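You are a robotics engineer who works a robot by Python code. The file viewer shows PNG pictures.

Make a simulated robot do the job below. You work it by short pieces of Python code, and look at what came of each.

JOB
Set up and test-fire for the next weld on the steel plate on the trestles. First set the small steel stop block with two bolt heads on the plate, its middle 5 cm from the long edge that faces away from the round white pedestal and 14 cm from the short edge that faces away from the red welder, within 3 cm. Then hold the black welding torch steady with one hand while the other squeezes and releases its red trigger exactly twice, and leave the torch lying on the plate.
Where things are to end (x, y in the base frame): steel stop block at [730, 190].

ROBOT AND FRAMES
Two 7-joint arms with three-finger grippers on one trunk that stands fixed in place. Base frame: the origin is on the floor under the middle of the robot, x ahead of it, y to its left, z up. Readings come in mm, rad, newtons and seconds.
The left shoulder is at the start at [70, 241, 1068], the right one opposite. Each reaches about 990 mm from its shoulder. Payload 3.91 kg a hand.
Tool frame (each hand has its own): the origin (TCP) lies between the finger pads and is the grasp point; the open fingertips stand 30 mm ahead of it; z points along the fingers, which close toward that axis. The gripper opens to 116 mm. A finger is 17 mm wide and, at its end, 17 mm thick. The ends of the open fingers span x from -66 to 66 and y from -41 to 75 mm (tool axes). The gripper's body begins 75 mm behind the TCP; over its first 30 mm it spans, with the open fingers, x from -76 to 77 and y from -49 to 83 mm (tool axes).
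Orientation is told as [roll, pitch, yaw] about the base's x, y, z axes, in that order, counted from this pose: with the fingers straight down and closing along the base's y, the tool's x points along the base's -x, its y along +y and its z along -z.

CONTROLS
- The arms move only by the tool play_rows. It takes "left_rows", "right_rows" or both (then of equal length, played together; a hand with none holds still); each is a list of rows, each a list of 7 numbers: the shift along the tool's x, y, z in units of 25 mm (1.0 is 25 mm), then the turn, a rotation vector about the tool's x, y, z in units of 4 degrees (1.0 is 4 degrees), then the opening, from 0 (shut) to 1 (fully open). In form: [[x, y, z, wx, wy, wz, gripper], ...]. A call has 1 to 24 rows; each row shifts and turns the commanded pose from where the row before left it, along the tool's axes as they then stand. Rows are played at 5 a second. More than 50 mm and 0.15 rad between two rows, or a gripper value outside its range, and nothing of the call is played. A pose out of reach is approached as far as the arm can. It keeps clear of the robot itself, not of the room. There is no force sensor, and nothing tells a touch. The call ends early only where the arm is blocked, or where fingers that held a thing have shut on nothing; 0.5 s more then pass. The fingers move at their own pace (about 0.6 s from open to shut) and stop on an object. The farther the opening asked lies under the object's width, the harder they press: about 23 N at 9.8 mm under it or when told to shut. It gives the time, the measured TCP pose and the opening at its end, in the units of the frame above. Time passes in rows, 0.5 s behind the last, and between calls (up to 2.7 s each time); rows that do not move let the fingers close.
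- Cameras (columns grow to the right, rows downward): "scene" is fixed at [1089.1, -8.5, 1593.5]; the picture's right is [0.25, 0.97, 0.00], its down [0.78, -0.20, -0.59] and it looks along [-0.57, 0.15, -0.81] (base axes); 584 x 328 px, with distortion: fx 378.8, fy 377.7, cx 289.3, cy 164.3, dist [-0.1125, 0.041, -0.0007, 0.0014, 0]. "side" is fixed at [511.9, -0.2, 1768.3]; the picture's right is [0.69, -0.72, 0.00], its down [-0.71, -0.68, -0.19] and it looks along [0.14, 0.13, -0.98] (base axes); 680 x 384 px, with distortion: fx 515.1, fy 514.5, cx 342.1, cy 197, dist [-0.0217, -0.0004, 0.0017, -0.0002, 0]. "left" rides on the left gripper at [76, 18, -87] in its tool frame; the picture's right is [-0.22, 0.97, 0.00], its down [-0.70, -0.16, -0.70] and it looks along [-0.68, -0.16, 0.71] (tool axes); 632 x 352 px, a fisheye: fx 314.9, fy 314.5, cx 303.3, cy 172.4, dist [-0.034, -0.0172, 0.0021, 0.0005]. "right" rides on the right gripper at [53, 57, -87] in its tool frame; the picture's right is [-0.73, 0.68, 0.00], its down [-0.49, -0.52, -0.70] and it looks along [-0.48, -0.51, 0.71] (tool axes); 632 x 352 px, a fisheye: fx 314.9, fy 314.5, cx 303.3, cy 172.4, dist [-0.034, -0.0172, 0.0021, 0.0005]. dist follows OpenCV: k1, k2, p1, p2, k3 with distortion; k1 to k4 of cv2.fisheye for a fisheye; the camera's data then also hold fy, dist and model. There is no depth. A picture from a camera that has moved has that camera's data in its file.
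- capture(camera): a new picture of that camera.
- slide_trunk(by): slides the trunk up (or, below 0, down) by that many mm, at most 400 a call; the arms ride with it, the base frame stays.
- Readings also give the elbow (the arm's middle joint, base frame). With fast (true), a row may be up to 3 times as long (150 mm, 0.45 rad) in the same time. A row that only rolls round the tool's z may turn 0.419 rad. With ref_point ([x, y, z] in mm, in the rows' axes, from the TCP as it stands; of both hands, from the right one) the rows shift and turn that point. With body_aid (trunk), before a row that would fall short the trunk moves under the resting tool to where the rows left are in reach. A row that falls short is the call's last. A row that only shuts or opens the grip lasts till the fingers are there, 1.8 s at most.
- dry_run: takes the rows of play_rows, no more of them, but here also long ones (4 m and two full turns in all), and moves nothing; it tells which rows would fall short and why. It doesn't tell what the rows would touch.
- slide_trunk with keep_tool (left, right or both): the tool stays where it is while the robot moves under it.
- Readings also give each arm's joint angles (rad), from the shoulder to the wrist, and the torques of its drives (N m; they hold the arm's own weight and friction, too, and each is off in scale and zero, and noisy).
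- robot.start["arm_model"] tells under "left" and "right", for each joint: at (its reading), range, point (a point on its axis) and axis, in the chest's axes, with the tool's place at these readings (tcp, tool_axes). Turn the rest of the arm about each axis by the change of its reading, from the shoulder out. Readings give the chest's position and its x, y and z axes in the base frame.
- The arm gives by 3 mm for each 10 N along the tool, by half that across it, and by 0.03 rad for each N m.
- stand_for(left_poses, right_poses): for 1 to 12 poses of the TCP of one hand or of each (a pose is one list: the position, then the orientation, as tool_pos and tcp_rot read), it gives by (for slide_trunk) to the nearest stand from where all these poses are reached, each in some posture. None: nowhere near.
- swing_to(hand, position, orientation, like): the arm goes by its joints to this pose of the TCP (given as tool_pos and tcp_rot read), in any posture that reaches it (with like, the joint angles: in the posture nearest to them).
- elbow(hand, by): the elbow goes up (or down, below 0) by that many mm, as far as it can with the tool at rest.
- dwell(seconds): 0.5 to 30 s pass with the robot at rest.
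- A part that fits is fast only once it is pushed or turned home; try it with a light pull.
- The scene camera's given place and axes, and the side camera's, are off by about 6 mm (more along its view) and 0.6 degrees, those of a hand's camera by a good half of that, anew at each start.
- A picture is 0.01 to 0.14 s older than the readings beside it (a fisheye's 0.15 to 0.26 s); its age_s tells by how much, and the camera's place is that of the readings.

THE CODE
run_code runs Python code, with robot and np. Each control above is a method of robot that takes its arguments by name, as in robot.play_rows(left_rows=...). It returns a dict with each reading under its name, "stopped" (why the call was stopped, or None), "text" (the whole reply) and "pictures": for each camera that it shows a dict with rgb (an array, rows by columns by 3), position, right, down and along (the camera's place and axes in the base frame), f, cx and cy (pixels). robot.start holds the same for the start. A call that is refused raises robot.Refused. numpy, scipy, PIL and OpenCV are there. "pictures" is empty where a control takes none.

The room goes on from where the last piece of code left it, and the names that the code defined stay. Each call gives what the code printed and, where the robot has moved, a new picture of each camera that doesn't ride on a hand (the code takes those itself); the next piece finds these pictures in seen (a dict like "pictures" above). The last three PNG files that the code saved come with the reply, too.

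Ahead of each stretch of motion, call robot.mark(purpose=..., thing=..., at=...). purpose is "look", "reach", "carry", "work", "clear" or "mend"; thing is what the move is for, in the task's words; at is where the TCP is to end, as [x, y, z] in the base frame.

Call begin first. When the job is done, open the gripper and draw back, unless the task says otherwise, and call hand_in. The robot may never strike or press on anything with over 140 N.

Request:
begin()

```text
The code runs in /workdir/runs/start0.
clock: 0.0
left_tool_pos: [601.3, 379.3, 1105.7]
left_tcp_rot: [-0.001, 0.002, 0.001]
left_opening: 116.1
left_joint angles: [2.8, 0.105, -0.225, 1.48, 0.435, -1.552, 0.215]
left_joint torques: [28.13, -3.57, 0.54, -12.47, -0.1, -0.17, -0.06]
left_elbow: [222.1, 284.2, 1404.0]
right_tool_pos: [578.9, -123.4, 1081.5]
right_tcp_rot: [0.001, 0.001, -0.001]
right_opening: 116.1
right_joint angles: [2.464, 0.504, 0.96, 1.618, 1.759, 1.794, -2.866]
right_joint torques: [29.47, 2.05, 11.79, -11.72, 0.0, -0.25, 0.02]
right_elbow: [296.3, -397.2, 1318.9]
trunk travel left (down, up): [-605.0, 235.0]
chest position: [4.3, -1.3, 1067.8]
chest axes: [[1.0, -0.0001, -0.0036], [0.0001, 1.0, 0.0002], [0.0036, -0.0002, 1.0]]
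at 0 s; pictures: scene, side
```

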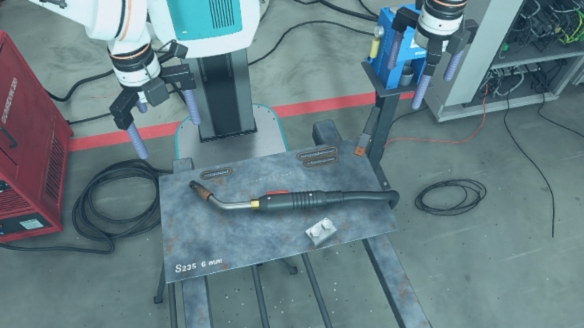

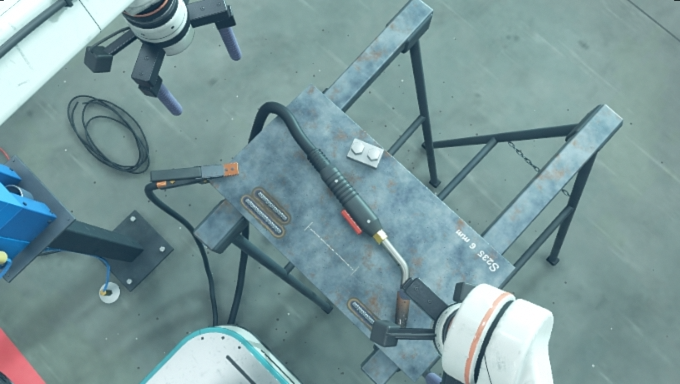

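```python
import cv2, json
from PIL import Image
print(robot.start.keys())
print(robot.start['arm_model'])
P={}
for c in ['scene','side','left','right']:
    r=robot.capture(camera=c)
    P[c]=r['pictures'][c]
    print(c,{k:v for k,v in P[c].items() if k!='rgb'})
def sv(p,name,s=2,box=None):
    im=p['rgb'] if isinstance(p,dict) else p
    if box: im=im[box[1]:box[3],box[0]:box[2]]
    Image.fromarray(cv2.resize(np.ascontiguousarray(im),None,fx=s,fy=s,interpolation=cv2.INTER_CUBIC)).save(name)
sv(P['left'],'l.png');sv(P['right'],'r.png');sv(P['scene'],'s.png',3)
```

```text
dict_keys(['stopped', 'text', 'clock', 'left_tool_pos', 'left_tcp_rot', 'left_opening', 'left_joint angles', 'left_joint torques', 'left_elbow', 'right_tool_pos', 'right_tcp_rot', 'right_opening', 'right_joint angles', 'right_joint torques', 'right_elbow', 'trunk travel left (down, up)', 'chest position', 'chest axes', 'pictures', 'arm_model'])
{'left': {'at': [2.79933, 0.10455, -0.22515, 1.47917, 0.43511, -1.5516, 0.2145], 'range': [[-1.15192, 2.96706], [-0.40143, 2.56563], [-2.56563, 2.56563], [0.03491, 2.51327], [-2.86234, 2.86234], [-2.86234, 2.86234], [-3.00197, 3.00197]], 'point': [[66.2, 165.3, 0.5], [66.2, 241.2, 0.5], [102.8, 252.8, 104.6], [218.1, 287.2, 336.4], [343.1, 318.7, 335.6], [591.8, 379.8, 267.0], [592.2, 379.8, 212.0]], 'axis': [[0.0, -1.0, 0.0002], [-0.9432, 0.0001, 0.3322], [-0.3304, -0.1046, -0.938], [-0.2444, 0.9694, -0.0221], [-0.9381, -0.2306, 0.2586], [-0.1876, -0.8459, 0.4992], [-0.0064, 0.0003, 1.0]], 'slides': [False, False, False, False, False, False, False], 'tcp': [593.3, 379.8, 42.0], 'tool_axes': [[-1.0, 0.0001, -0.0064], [0.0001, 1.0, -0.0003], [0.0064, -0.0003, -1.0]]}, 'right': {'at': [2.4644, 0.50492, 0.96028, 1.61705, 1.75842, 1.79472, -2.86653], 'range': [[-1.15192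, 2.96706], [-0.40143, 2.56563], [-2.56563, 2.56563], [0.03491, 2.51327], [-2.86234, 2.86234], [-2.86234, 2.86234], [-3.00197, 3.00197]], 'point': [[66.2, -164.8, 0.6], [66.2, -240.8, 0.6], [126.8, -294.5, 76.5], [290.9, -396.4, 252.2], [393.1, -318.9, 264.5], [570.6, -123.0, 243.4], [570.9, -123.0, 188.4]], 'axis': [[0.0, -1.0, 0.0002], [0.7816, -0.0001, -0.6238], [0.546, -0.4836, 0.6841], [-0.4674, 0.5019, 0.7278], [0.6693, 0.7388, -0.0796], [-0.2322, 0.8333, -0.5017], [0.0062, -0.0001, -1.0]], 'slides': [False, False, False, False, False, False, False], 'tcp': [572.0, -123.0, 18.4], 'tool_axes': [[-1.0, 0.0, -0.0062], [0.0, 1.0, -0.0001], [0.0062, -0.0001, -1.0]]}}
scene {'position': array([1089.1,   -8.5, 1593.5]), 'right': array([0.2502, 0.9682, 0.    ]), 'down': array([ 0.7799, -0.2015, -0.5926]), 'along': array([-0.5738,  0.1483, -0.8055]), 'f': 378.8, 'cx': 289.3, 'cy': 164.3, 'fy': 377.7, 'dist': array([-0.1125,  0.041 , -0.0007,  0.0014,  0.    ]), 'model': 'radial', 'age_s': 0.044}
side {'position': array([ 5.1190e+02, -2.0000e-01,  1.7683e+03]), 'right': array([ 0.6903, -0.7235,  0.    ]), 'down': array([-0.71  , -0.6774, -0.1924]), 'along': array([ 0.1392,  0.1328, -0.9813]), 'f': 515.1, 'cx': 342.1, 'cy': 197.0, 'fy': 514.5, 'dist': array([-0.0217, -0.0004,  0.0017, -0.0002,  0.    ]), 'model': 'radial', 'age_s': 0.021}
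left {'position': array([ 526.9,  396.9, 1193.6]), 'right': array([ 2.238e-01,  9.746e-01, -9.000e-04]), 'down': array([ 0.6975, -0.1596,  0.6985]), 'along': array([ 0.6807, -0.157 , -0.7156]), 'f': 314.9, 'cx': 303.3, 'cy': 172.4, 'fy': 314.5, 'dist': array([-0.034 , -0.0172,  0.0021,  0.0005]), 'model': 'fisheye', 'age_s': 0.189}
right {'position': array([ 526.7,  -67. , 1168.6]), 'right': array([ 0.7327,  0.6806, -0.0011]), 'down': array([ 0.4873, -0.5234,  0.699 ]), 'along': array([ 0.4752, -0.5127, -0.7151]), 'f': 314.9, 'cx': 303.3, 'cy': 172.4, 'fy': 314.5, 'dist': array([-0.034 , -0.0172,  0.0021,  0.0005]), 'model': 'fisheye', 'age_s': 0.239}
at 0 s; pictures: l.png, r.png, s.png
```

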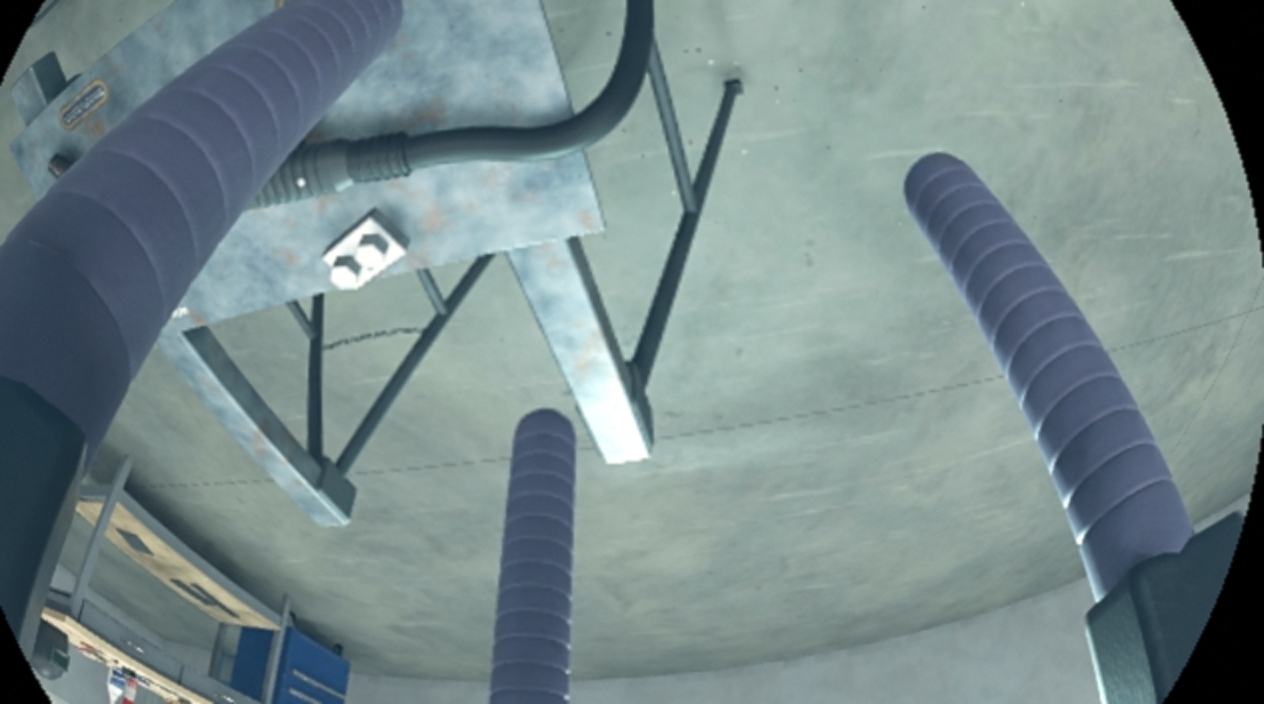

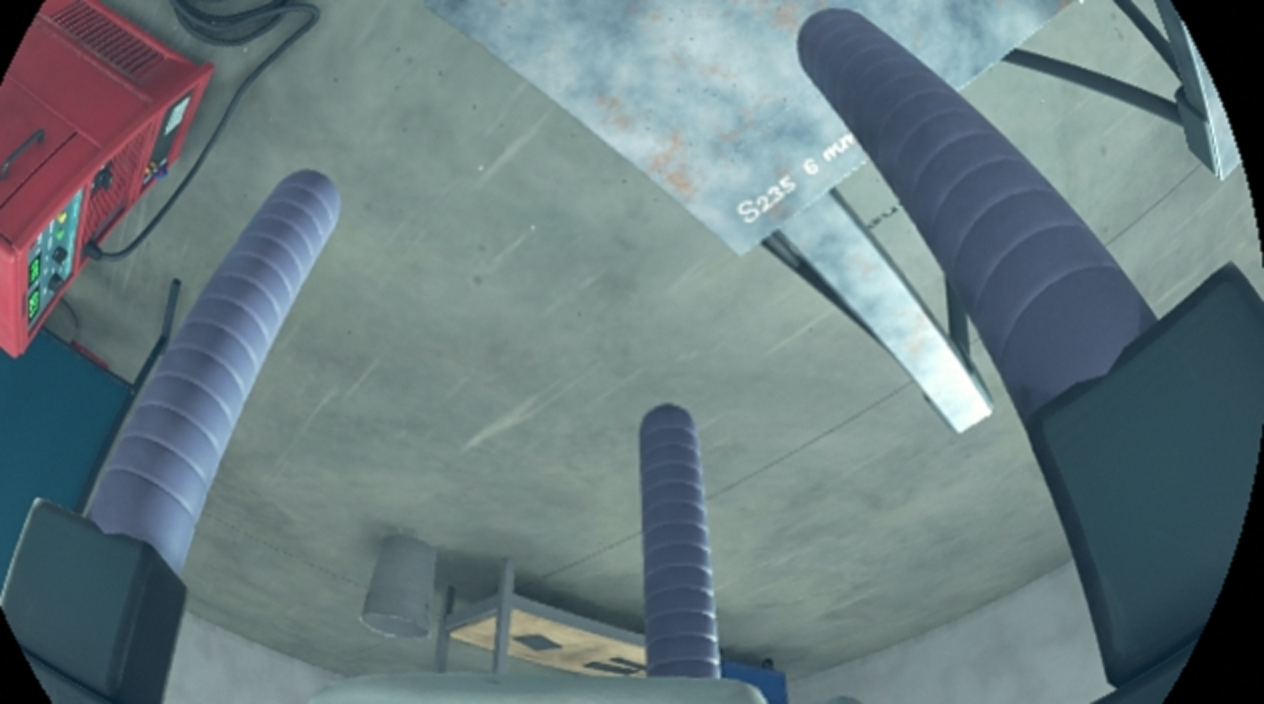

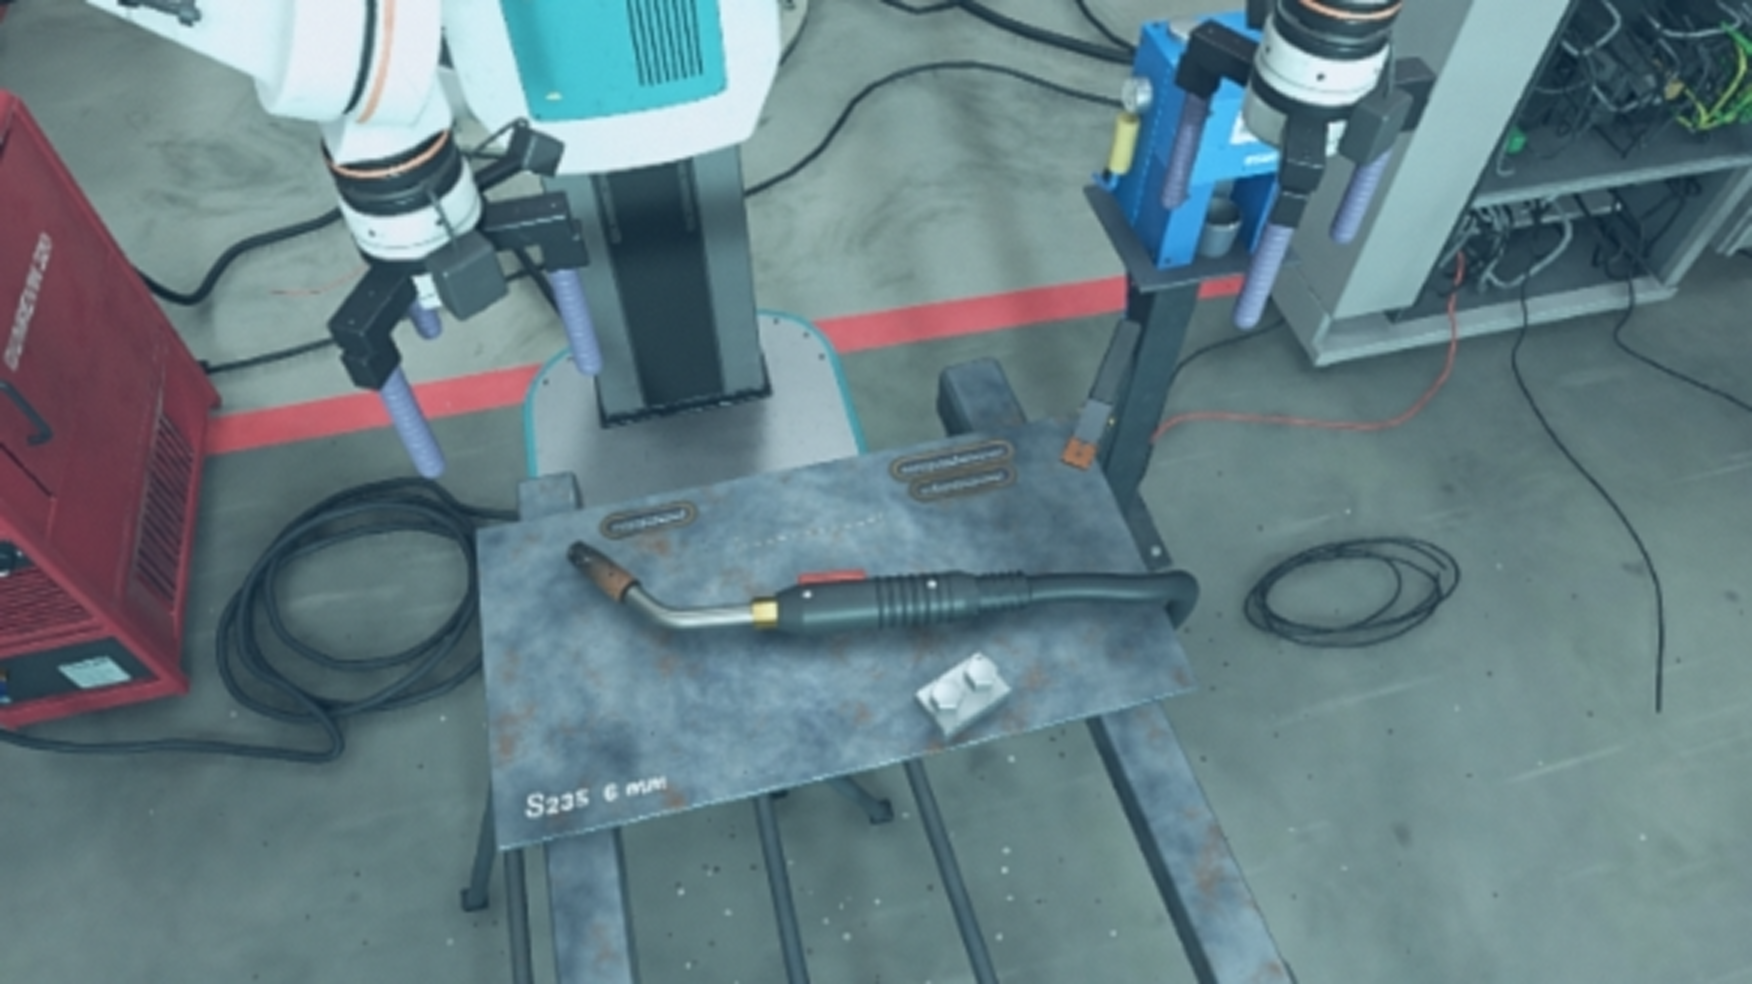

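```python
def ray(p,uv):
    K=np.array([[p['f'],0,p['cx']],[0,p['fy'],p['cy']],[0,0,1]])
    a=np.array(uv,float).reshape(1,1,2)
    if p['model']=='fisheye': n=cv2.fisheye.undistortPoints(a,K,np.array(p['dist']))[0,0]
    else: n=cv2.undistortPoints(a,K,np.array(p['dist']))[0,0]
    d=n[0]*np.array(p['right'])+n[1]*np.array(p['down'])+np.array(p['along'])
    return np.array(p['position'],float),d/np.linalg.norm(d)
def proj(p,X):
    X=np.atleast_2d(np.array(X,float))
    K=np.array([[p['f'],0,p['cx']],[0,p['fy'],p['cy']],[0,0,1]])
    c=(X-p['position'])@np.array([p['right'],p['down'],p['along']]).T
    if p['model']=='fisheye':
        r=np.hypot(c[:,0],c[:,1]);th=np.arctan2(r,c[:,2]);k=p['dist']
        td=th*(1+k[0]*th**2+k[1]*th**4+k[2]*th**6+k[3]*th**8)
        return np.stack([p['cx']+p['f']*td*c[:,0]/r,p['cy']+p['fy']*td*c[:,1]/r],1)
    return cv2.projectPoints(c.reshape(-1,1,3),np.zeros(3),np.zeros(3),K,np.array(p['dist']))[0].reshape(-1,2)
def onz(p,uv,z):
    o,d=ray(p,uv);return o+d*(z-o[2])/d[2]
def tri(*obs):
    A=np.zeros((3,3));b=np.zeros(3);R=[]
    for p,uv in obs:
        o,d=ray(p,uv);M=np.eye(3)-np.outer(d,d);A+=M;b+=M@o;R.append((o,M))
    X=np.linalg.solve(A,b)
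    return X.round(1),[round(np.linalg.norm(M@(X-o)),1) for o,M in R]
def zoom(p,name,box,s,step=10,pts=None):
    im=np.ascontiguousarray(p['rgb'][box[1]:box[3],box[0]:box[2]])
    im=cv2.resize(im,None,fx=s,fy=s,interpolation=cv2.INTER_CUBIC)
    for u in range((box[0]//step+1)*step,box[2],step):
        x=int((u-box[0]+.5)*s);cv2.line(im,(x,0),(x,8),(255,255,0),1);cv2.putText(im,str(u),(x-12,20),0,.38,(255,255,0),1)
    for v in range((box[1]//step+1)*step,box[3],step):
        y=int((v-box[1]+.5)*s);cv2.line(im,(0,y),(8,y),(255,255,0),1);cv2.putText(im,str(v),(10,y+4),0,.38,(255,255,0),1)
    if pts is not None:
        for q in proj(p,pts):
            cv2.circle(im,(int((q[0]-box[0]+.5)*s),int((q[1]-box[1]+.5)*s)),2,(255,0,255),-1)
    Image.fromarray(im).save(name)
def uz(box,s,x,y): return (box[0]+(x+.5)/s-.5, box[1]+(y+.5)/s-.5)
np.set_printoptions(suppress=True,precision=3,linewidth=150)
zoom(P['scene'],'a.png',(150,130,410,290),6)
zoom(P['side'],'b.png',(200,70,530,384),4,20)
zoom(P['left'],'c.png',(0,0,340,180),5,20)
```

```text
at 0 s; pictures: a.png, b.png, c.png
```

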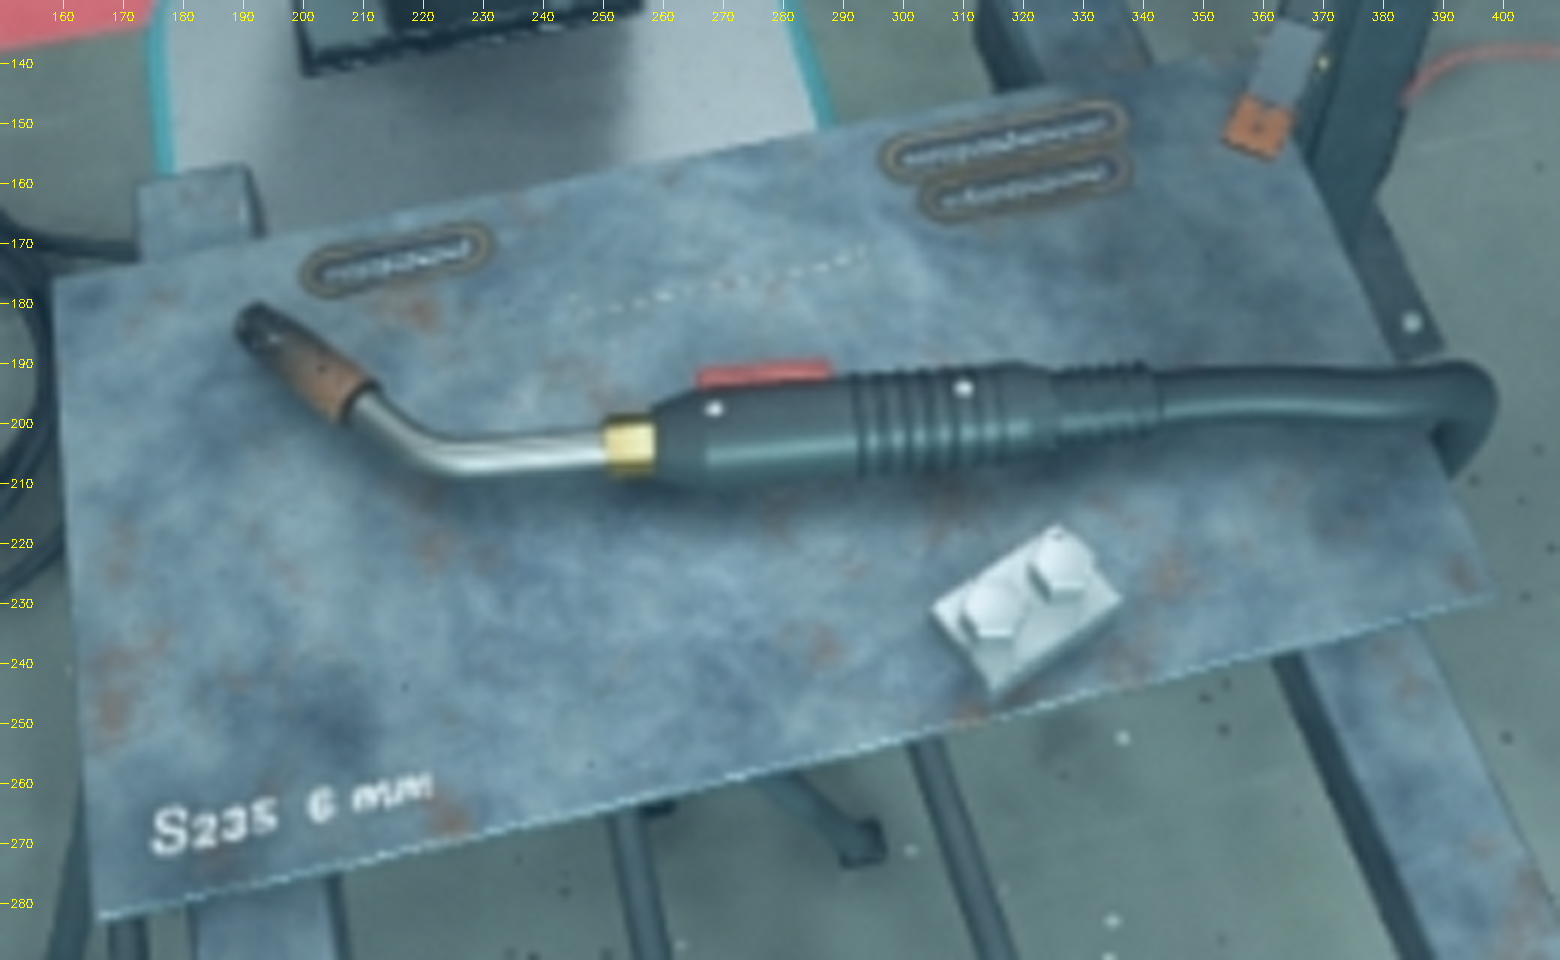

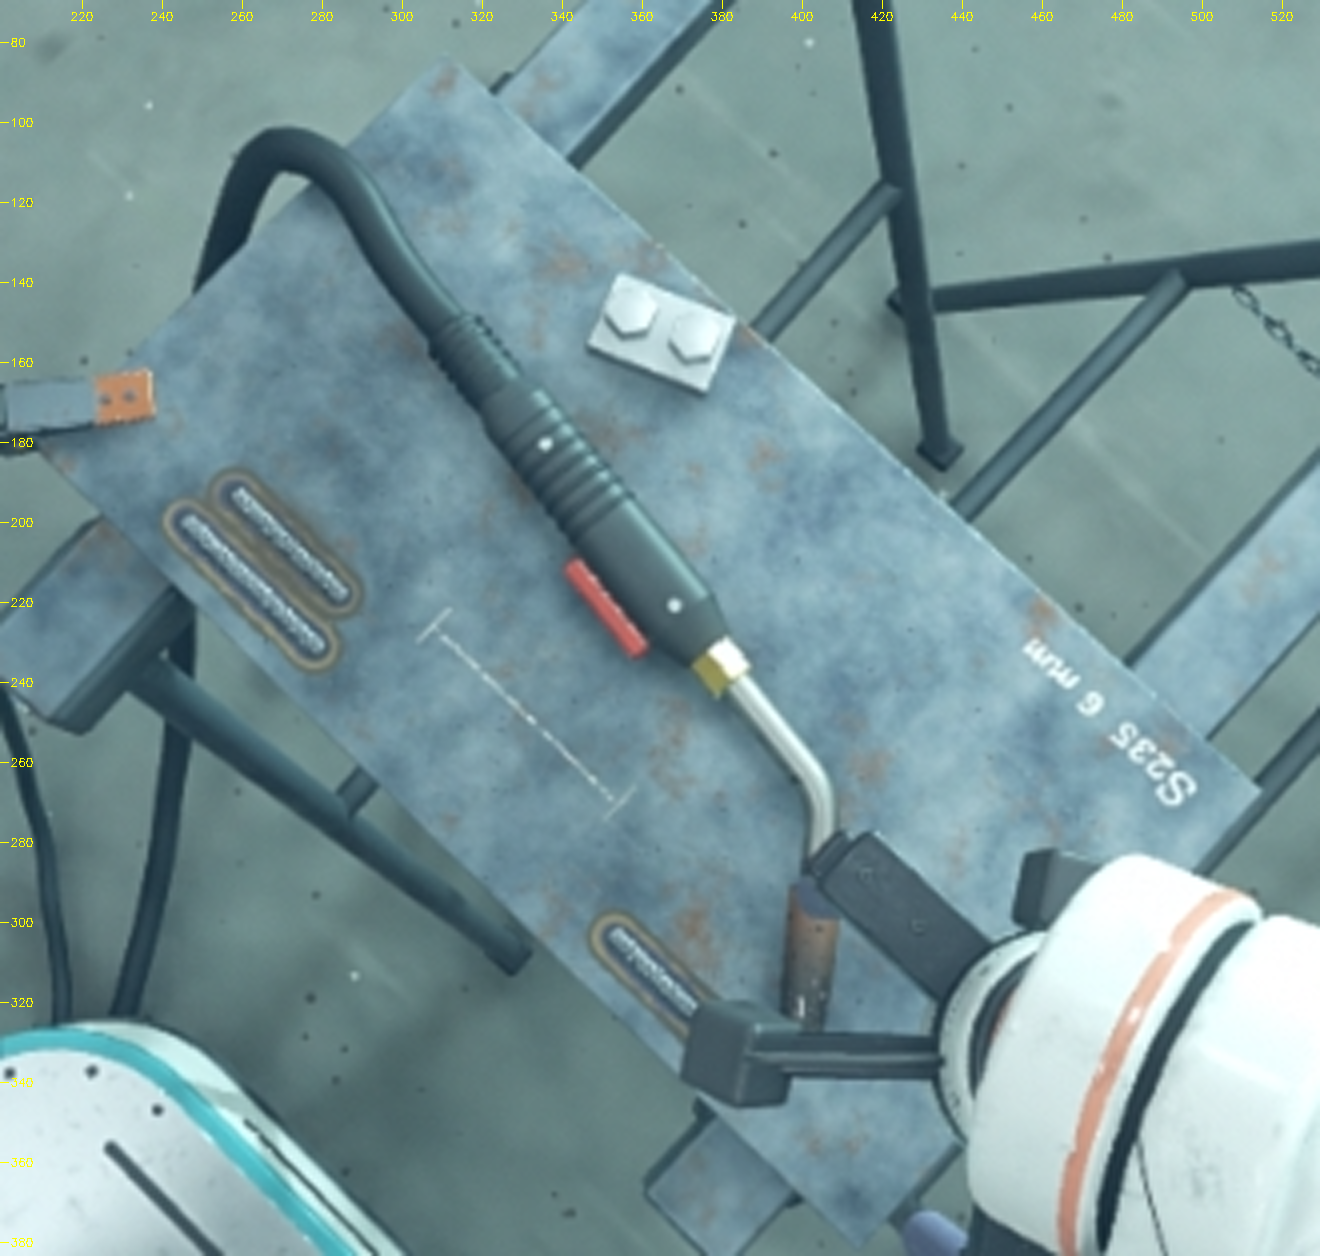

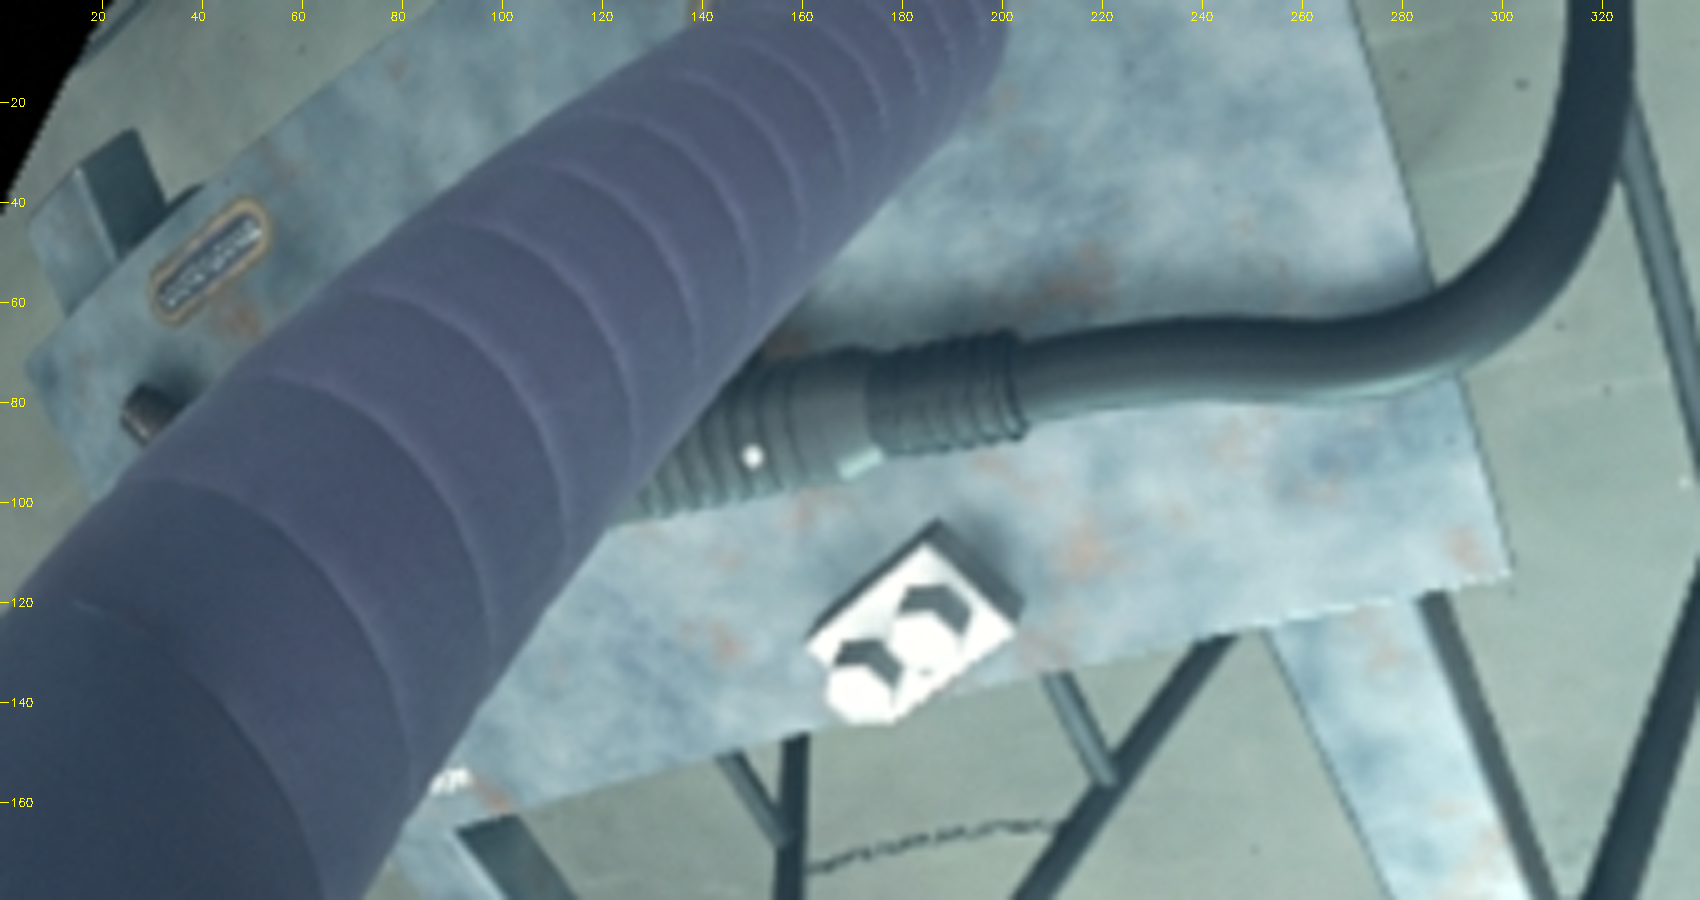

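```python
A=lambda x,y:(P['scene'],uz((150,130),6,x,y))
B=lambda x,y:(P['side'],uz((200,70),4,x,y))
C=lambda x,y:(P['left'],uz((0,0),5,x,y))
D=lambda x,y:(P['right'],uz((0,0),2,x,y))
F={'c_far_left':[A(1497,597),B(446,56),C(1512,575)],
'c_far_right':[A(97,917),B(1262,792),D(741,254)],
'c_near_right':[A(52,277),B(855,1250),C(22,365)],
'screw_rear':[A(964,387),B(545,443),C(753,456)],
'screw_front':[A(714,408),B(675,605)],
'blk1':[A(932,607),B(706,391),C(806,648)],
'blk2':[A(1057,525),B(587,343),C(927,545)],
'blk3':[A(1121,598),B(620,274),C(1015,632)],
'blk4':[A(996,682),B(736,319)],
'bolt1':[A(993,603),B(694,336),C(860,695)],
'bolt2':[A(1063,558),B(631,309),C(922,641)],
'trigf':[A(698,376),B(640,652)],
'trigr':[A(831,368),B(573,565)],
'nut':[A(630,443),B(721,667)],
'bead':[A(396,262),B(655,975),C(211,262)],
'bead2':[A(1005,143),B(252,585)],
'rust':[A(1462,575),B(443,82),C(1466,548)],
'S':[A(170,832),B(1176,789),D(750,210)],
}
for k,v in F.items(): print(k,*tri(*v))
```

```text
c_far_left [774.2 335.1 808.7] [np.float64(0.6), np.float64(2.8), np.float64(3.4)]
c_far_right [ 770.8 -193.6  814.1] [np.float64(2.8), np.float64(0.7), np.float64(2.5)]
c_near_right [ 492.4 -192.5  816.9] [np.float64(4.0), np.float64(0.9), np.float64(3.2)]
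screw_rear [656.7 154.3 851. ] [np.float64(1.8), np.float64(0.7), np.float64(2.3)]
screw_front [642.4  58.7 854.7] [np.float64(0.5), np.float64(0.5)]
blk1 [732.1 120.9 827.7] [np.float64(1.4), np.float64(1.6), np.float64(2.9)]
blk2 [710.3 177.2 826.6] [np.float64(1.9), np.float64(1.0), np.float64(2.7)]
blk3 [746.1 190.3 826.8] [np.float64(1.6), np.float64(1.8), np.float64(3.2)]
blk4 [766.3 133.9 828.3] [np.float64(0.3), np.float64(0.3)]
bolt1 [743.9 140.8 843.4] [np.float64(2.1), np.float64(1.5), np.float64(3.5)]
bolt2 [732.4 170.7 843.3] [np.float64(1.6), np.float64(0.6), np.float64(2.2)]
trigf [617.8  56.8 840.3] [np.float64(0.2), np.float64(0.2)]
trigr [626.1 107.5 838.5] [np.float64(0.7), np.float64(0.7)]
nut [638.7  25.5 836.4] [np.float64(0.4), np.float64(0.4)]
bead [518.1 -48.8 814.2] [np.float64(4.3), np.float64(1.8), np.float64(2.8)]
bead2 [518.4 212.8 814.8] [np.float64(1.1), np.float64(1.1)]
rust [762.2 325.2 809.9] [np.float64(0.6), np.float64(1.7), np.float64(2.3)]
S [ 745.1 -164.5  815.4] [np.float64(3.0), np.float64(1.1), np.float64(2.0)]
at 0 s; pictures: none, as the robot has not moved
```

```python
from scipy.spatial.transform import Rotation as Rot
R0=np.diag([-1.,1,-1])
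def Rm(rpy): return Rot.from_euler('xyz',rpy).as_matrix()@R0
def rpy(R): return Rot.from_matrix(R@R0.T).as_euler('xyz')
S=robot.start
def T(h,pts,S_=None):
    S_=S_ or S
    return np.array(S_[h+'_tool_pos'])+np.atleast_2d(pts)@Rm(S_[h+'_tcp_rot']).T
fp=[[66.5*np.cos(a),66.5*np.sin(a),z] for a in np.radians([90,210,330]) for z in (30,0,-30,-75)]+[[0,0,z] for z in (0,-75,-105,-170,-225)]
zoom(P['scene'],'a.png',(60,0,230,170),7,10,T('right',fp+[[53,57,-87]]))
zoom(P['side'],'b.png',(60,0,260,130),7,10,T('left',fp+[[76,18,-87]]))
zoom(P['side'],'c.png',(360,260,570,384),7,10,T('right',fp+[[53,57,-87]]))
```

```text
at 0 s; pictures: a.png, b.png, c.png
```

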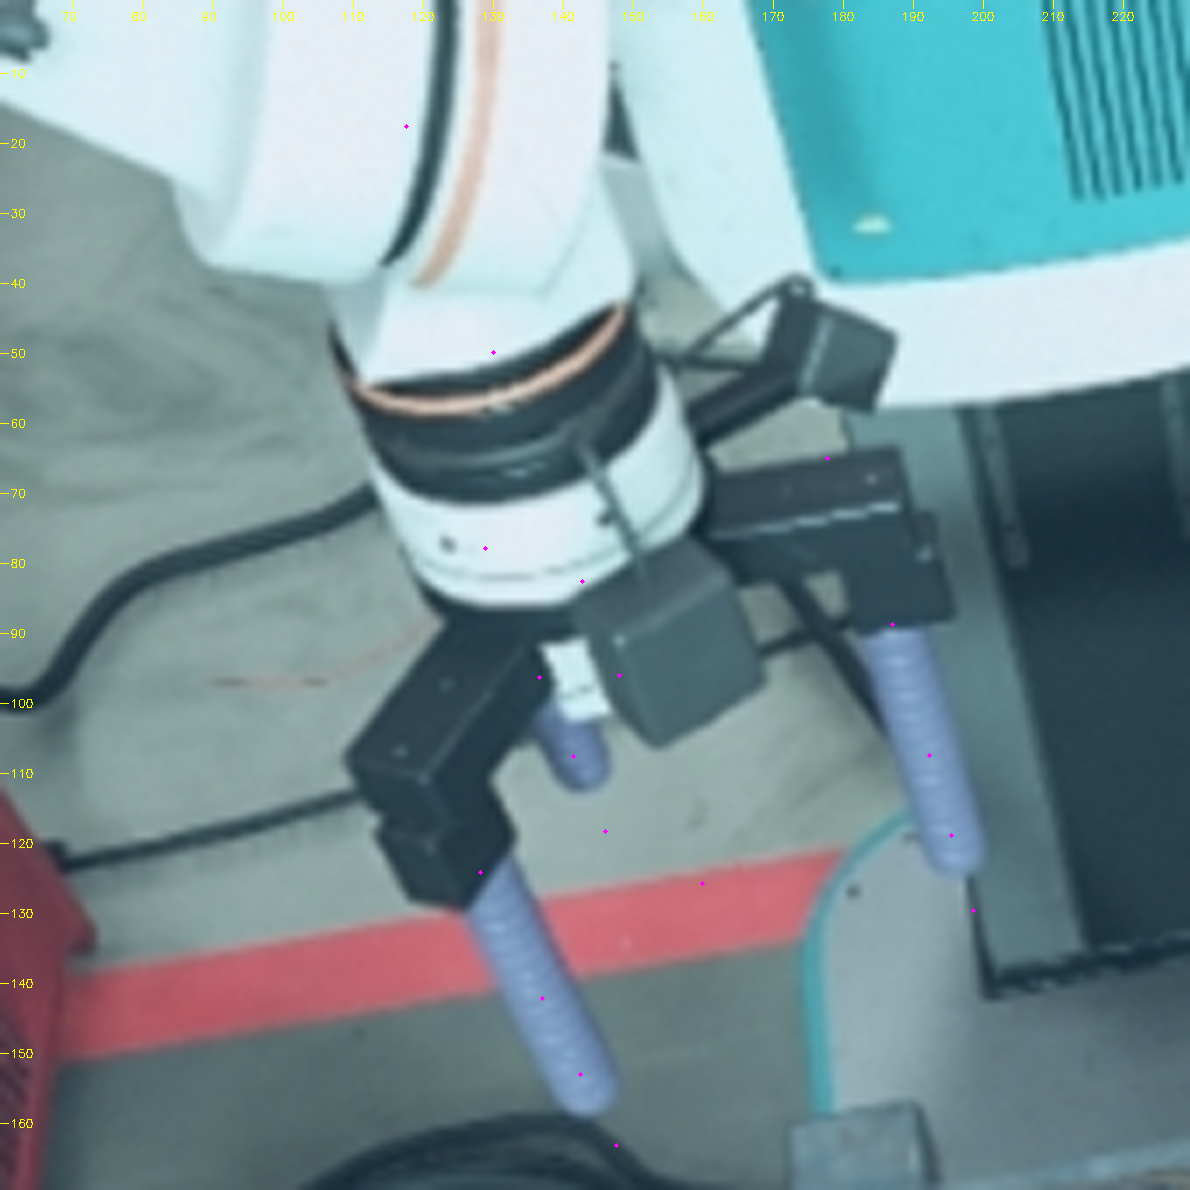

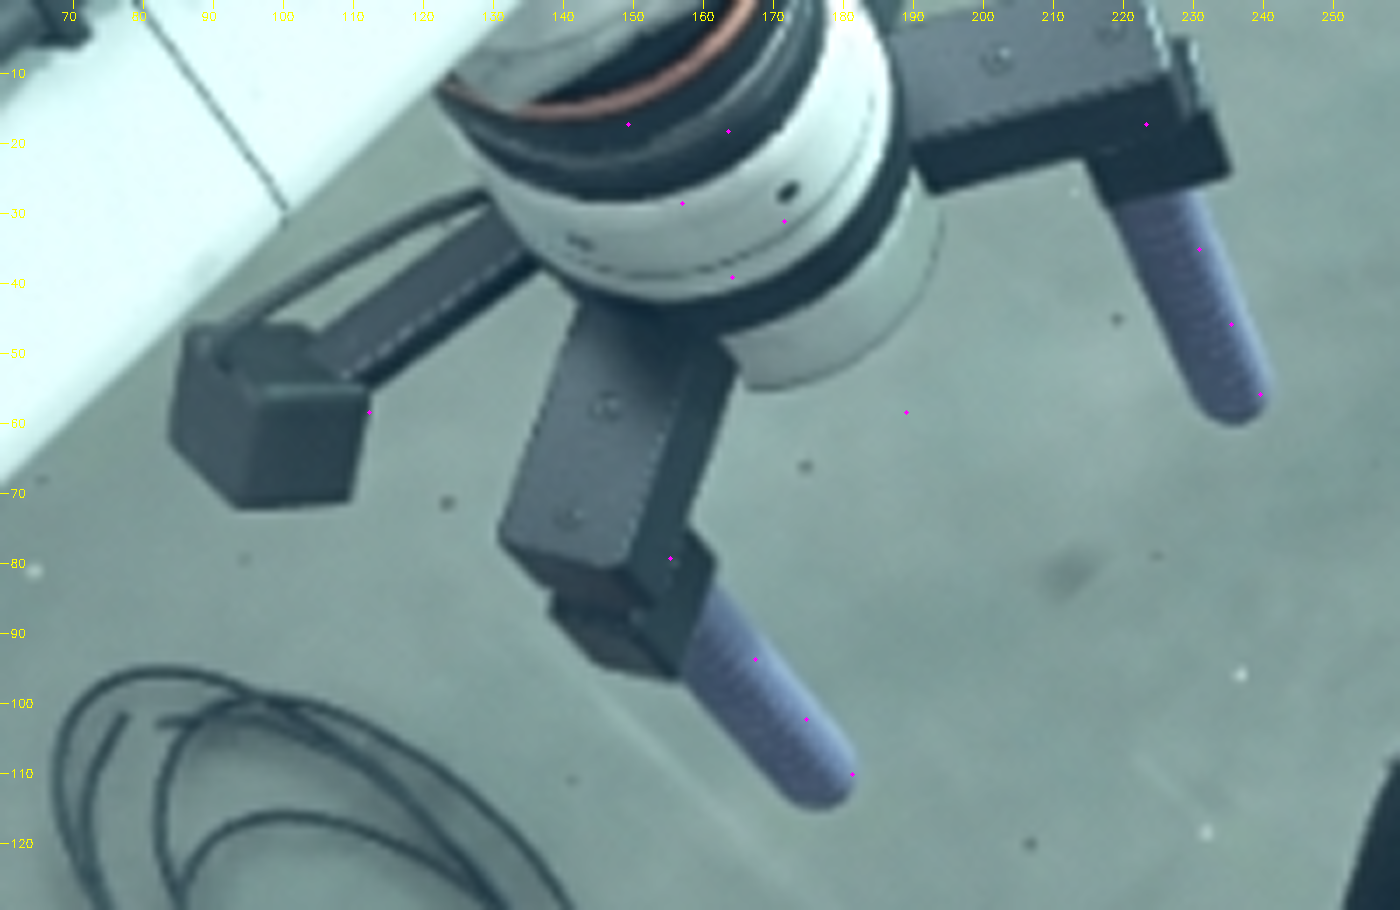

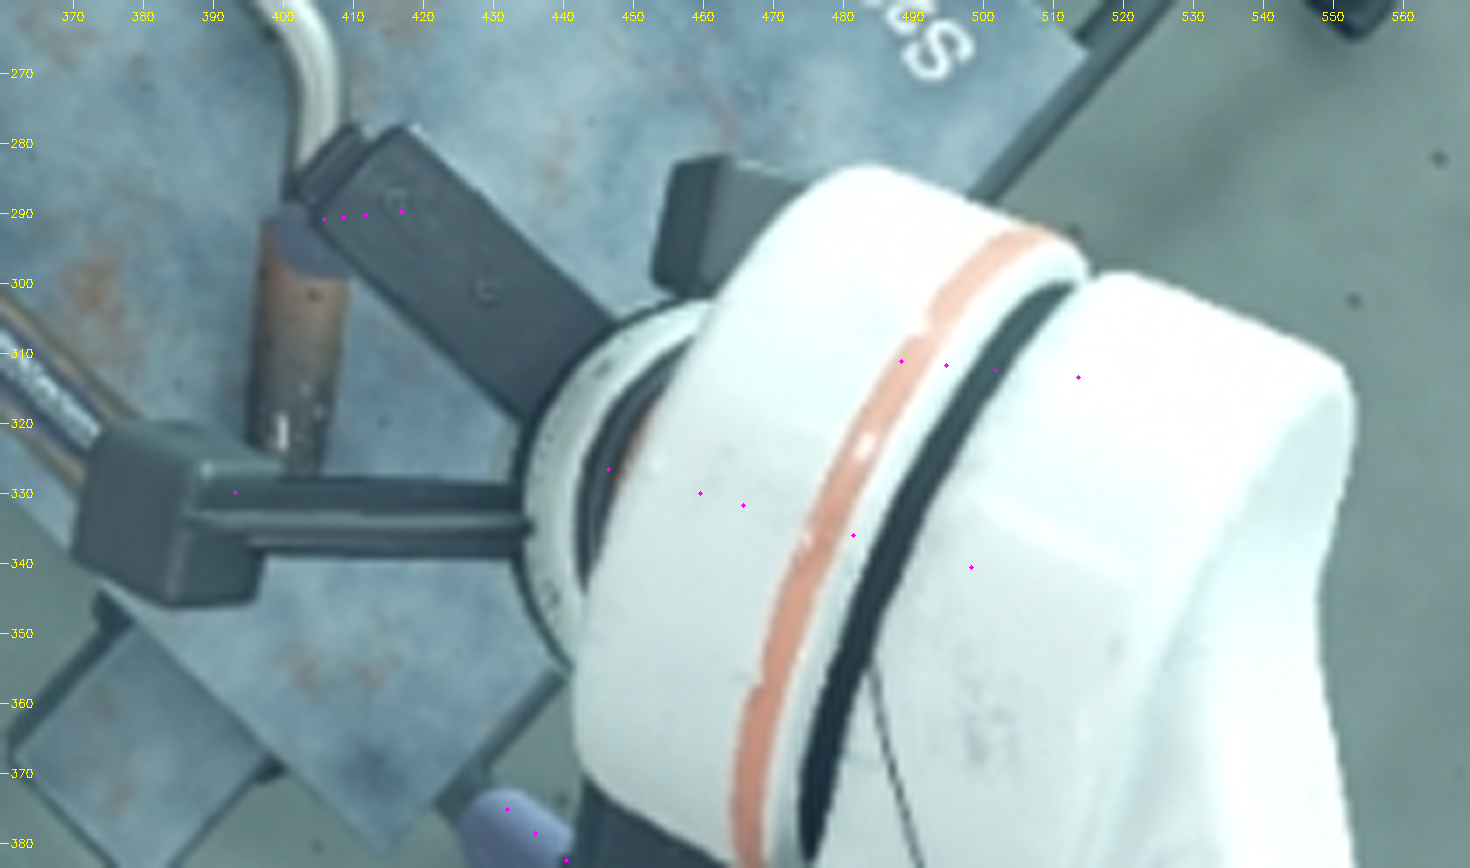

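```python
fp=[[66.5*np.cos(a),66.5*np.sin(a),z] for a in np.radians([90,210,330]) for z in (30,21.5,0,-30)]
zoom(P['left'],'a.png',(0,0,632,352),2.5,40,T('left',fp))
zoom(P['right'],'b.png',(0,0,632,352),2.5,40,T('right',fp))
zoom(P['scene'],'c.png',(360,0,500,125),8,10,T('left',fp))
```

```text
at 0 s; pictures: a.png, b.png, c.png
```

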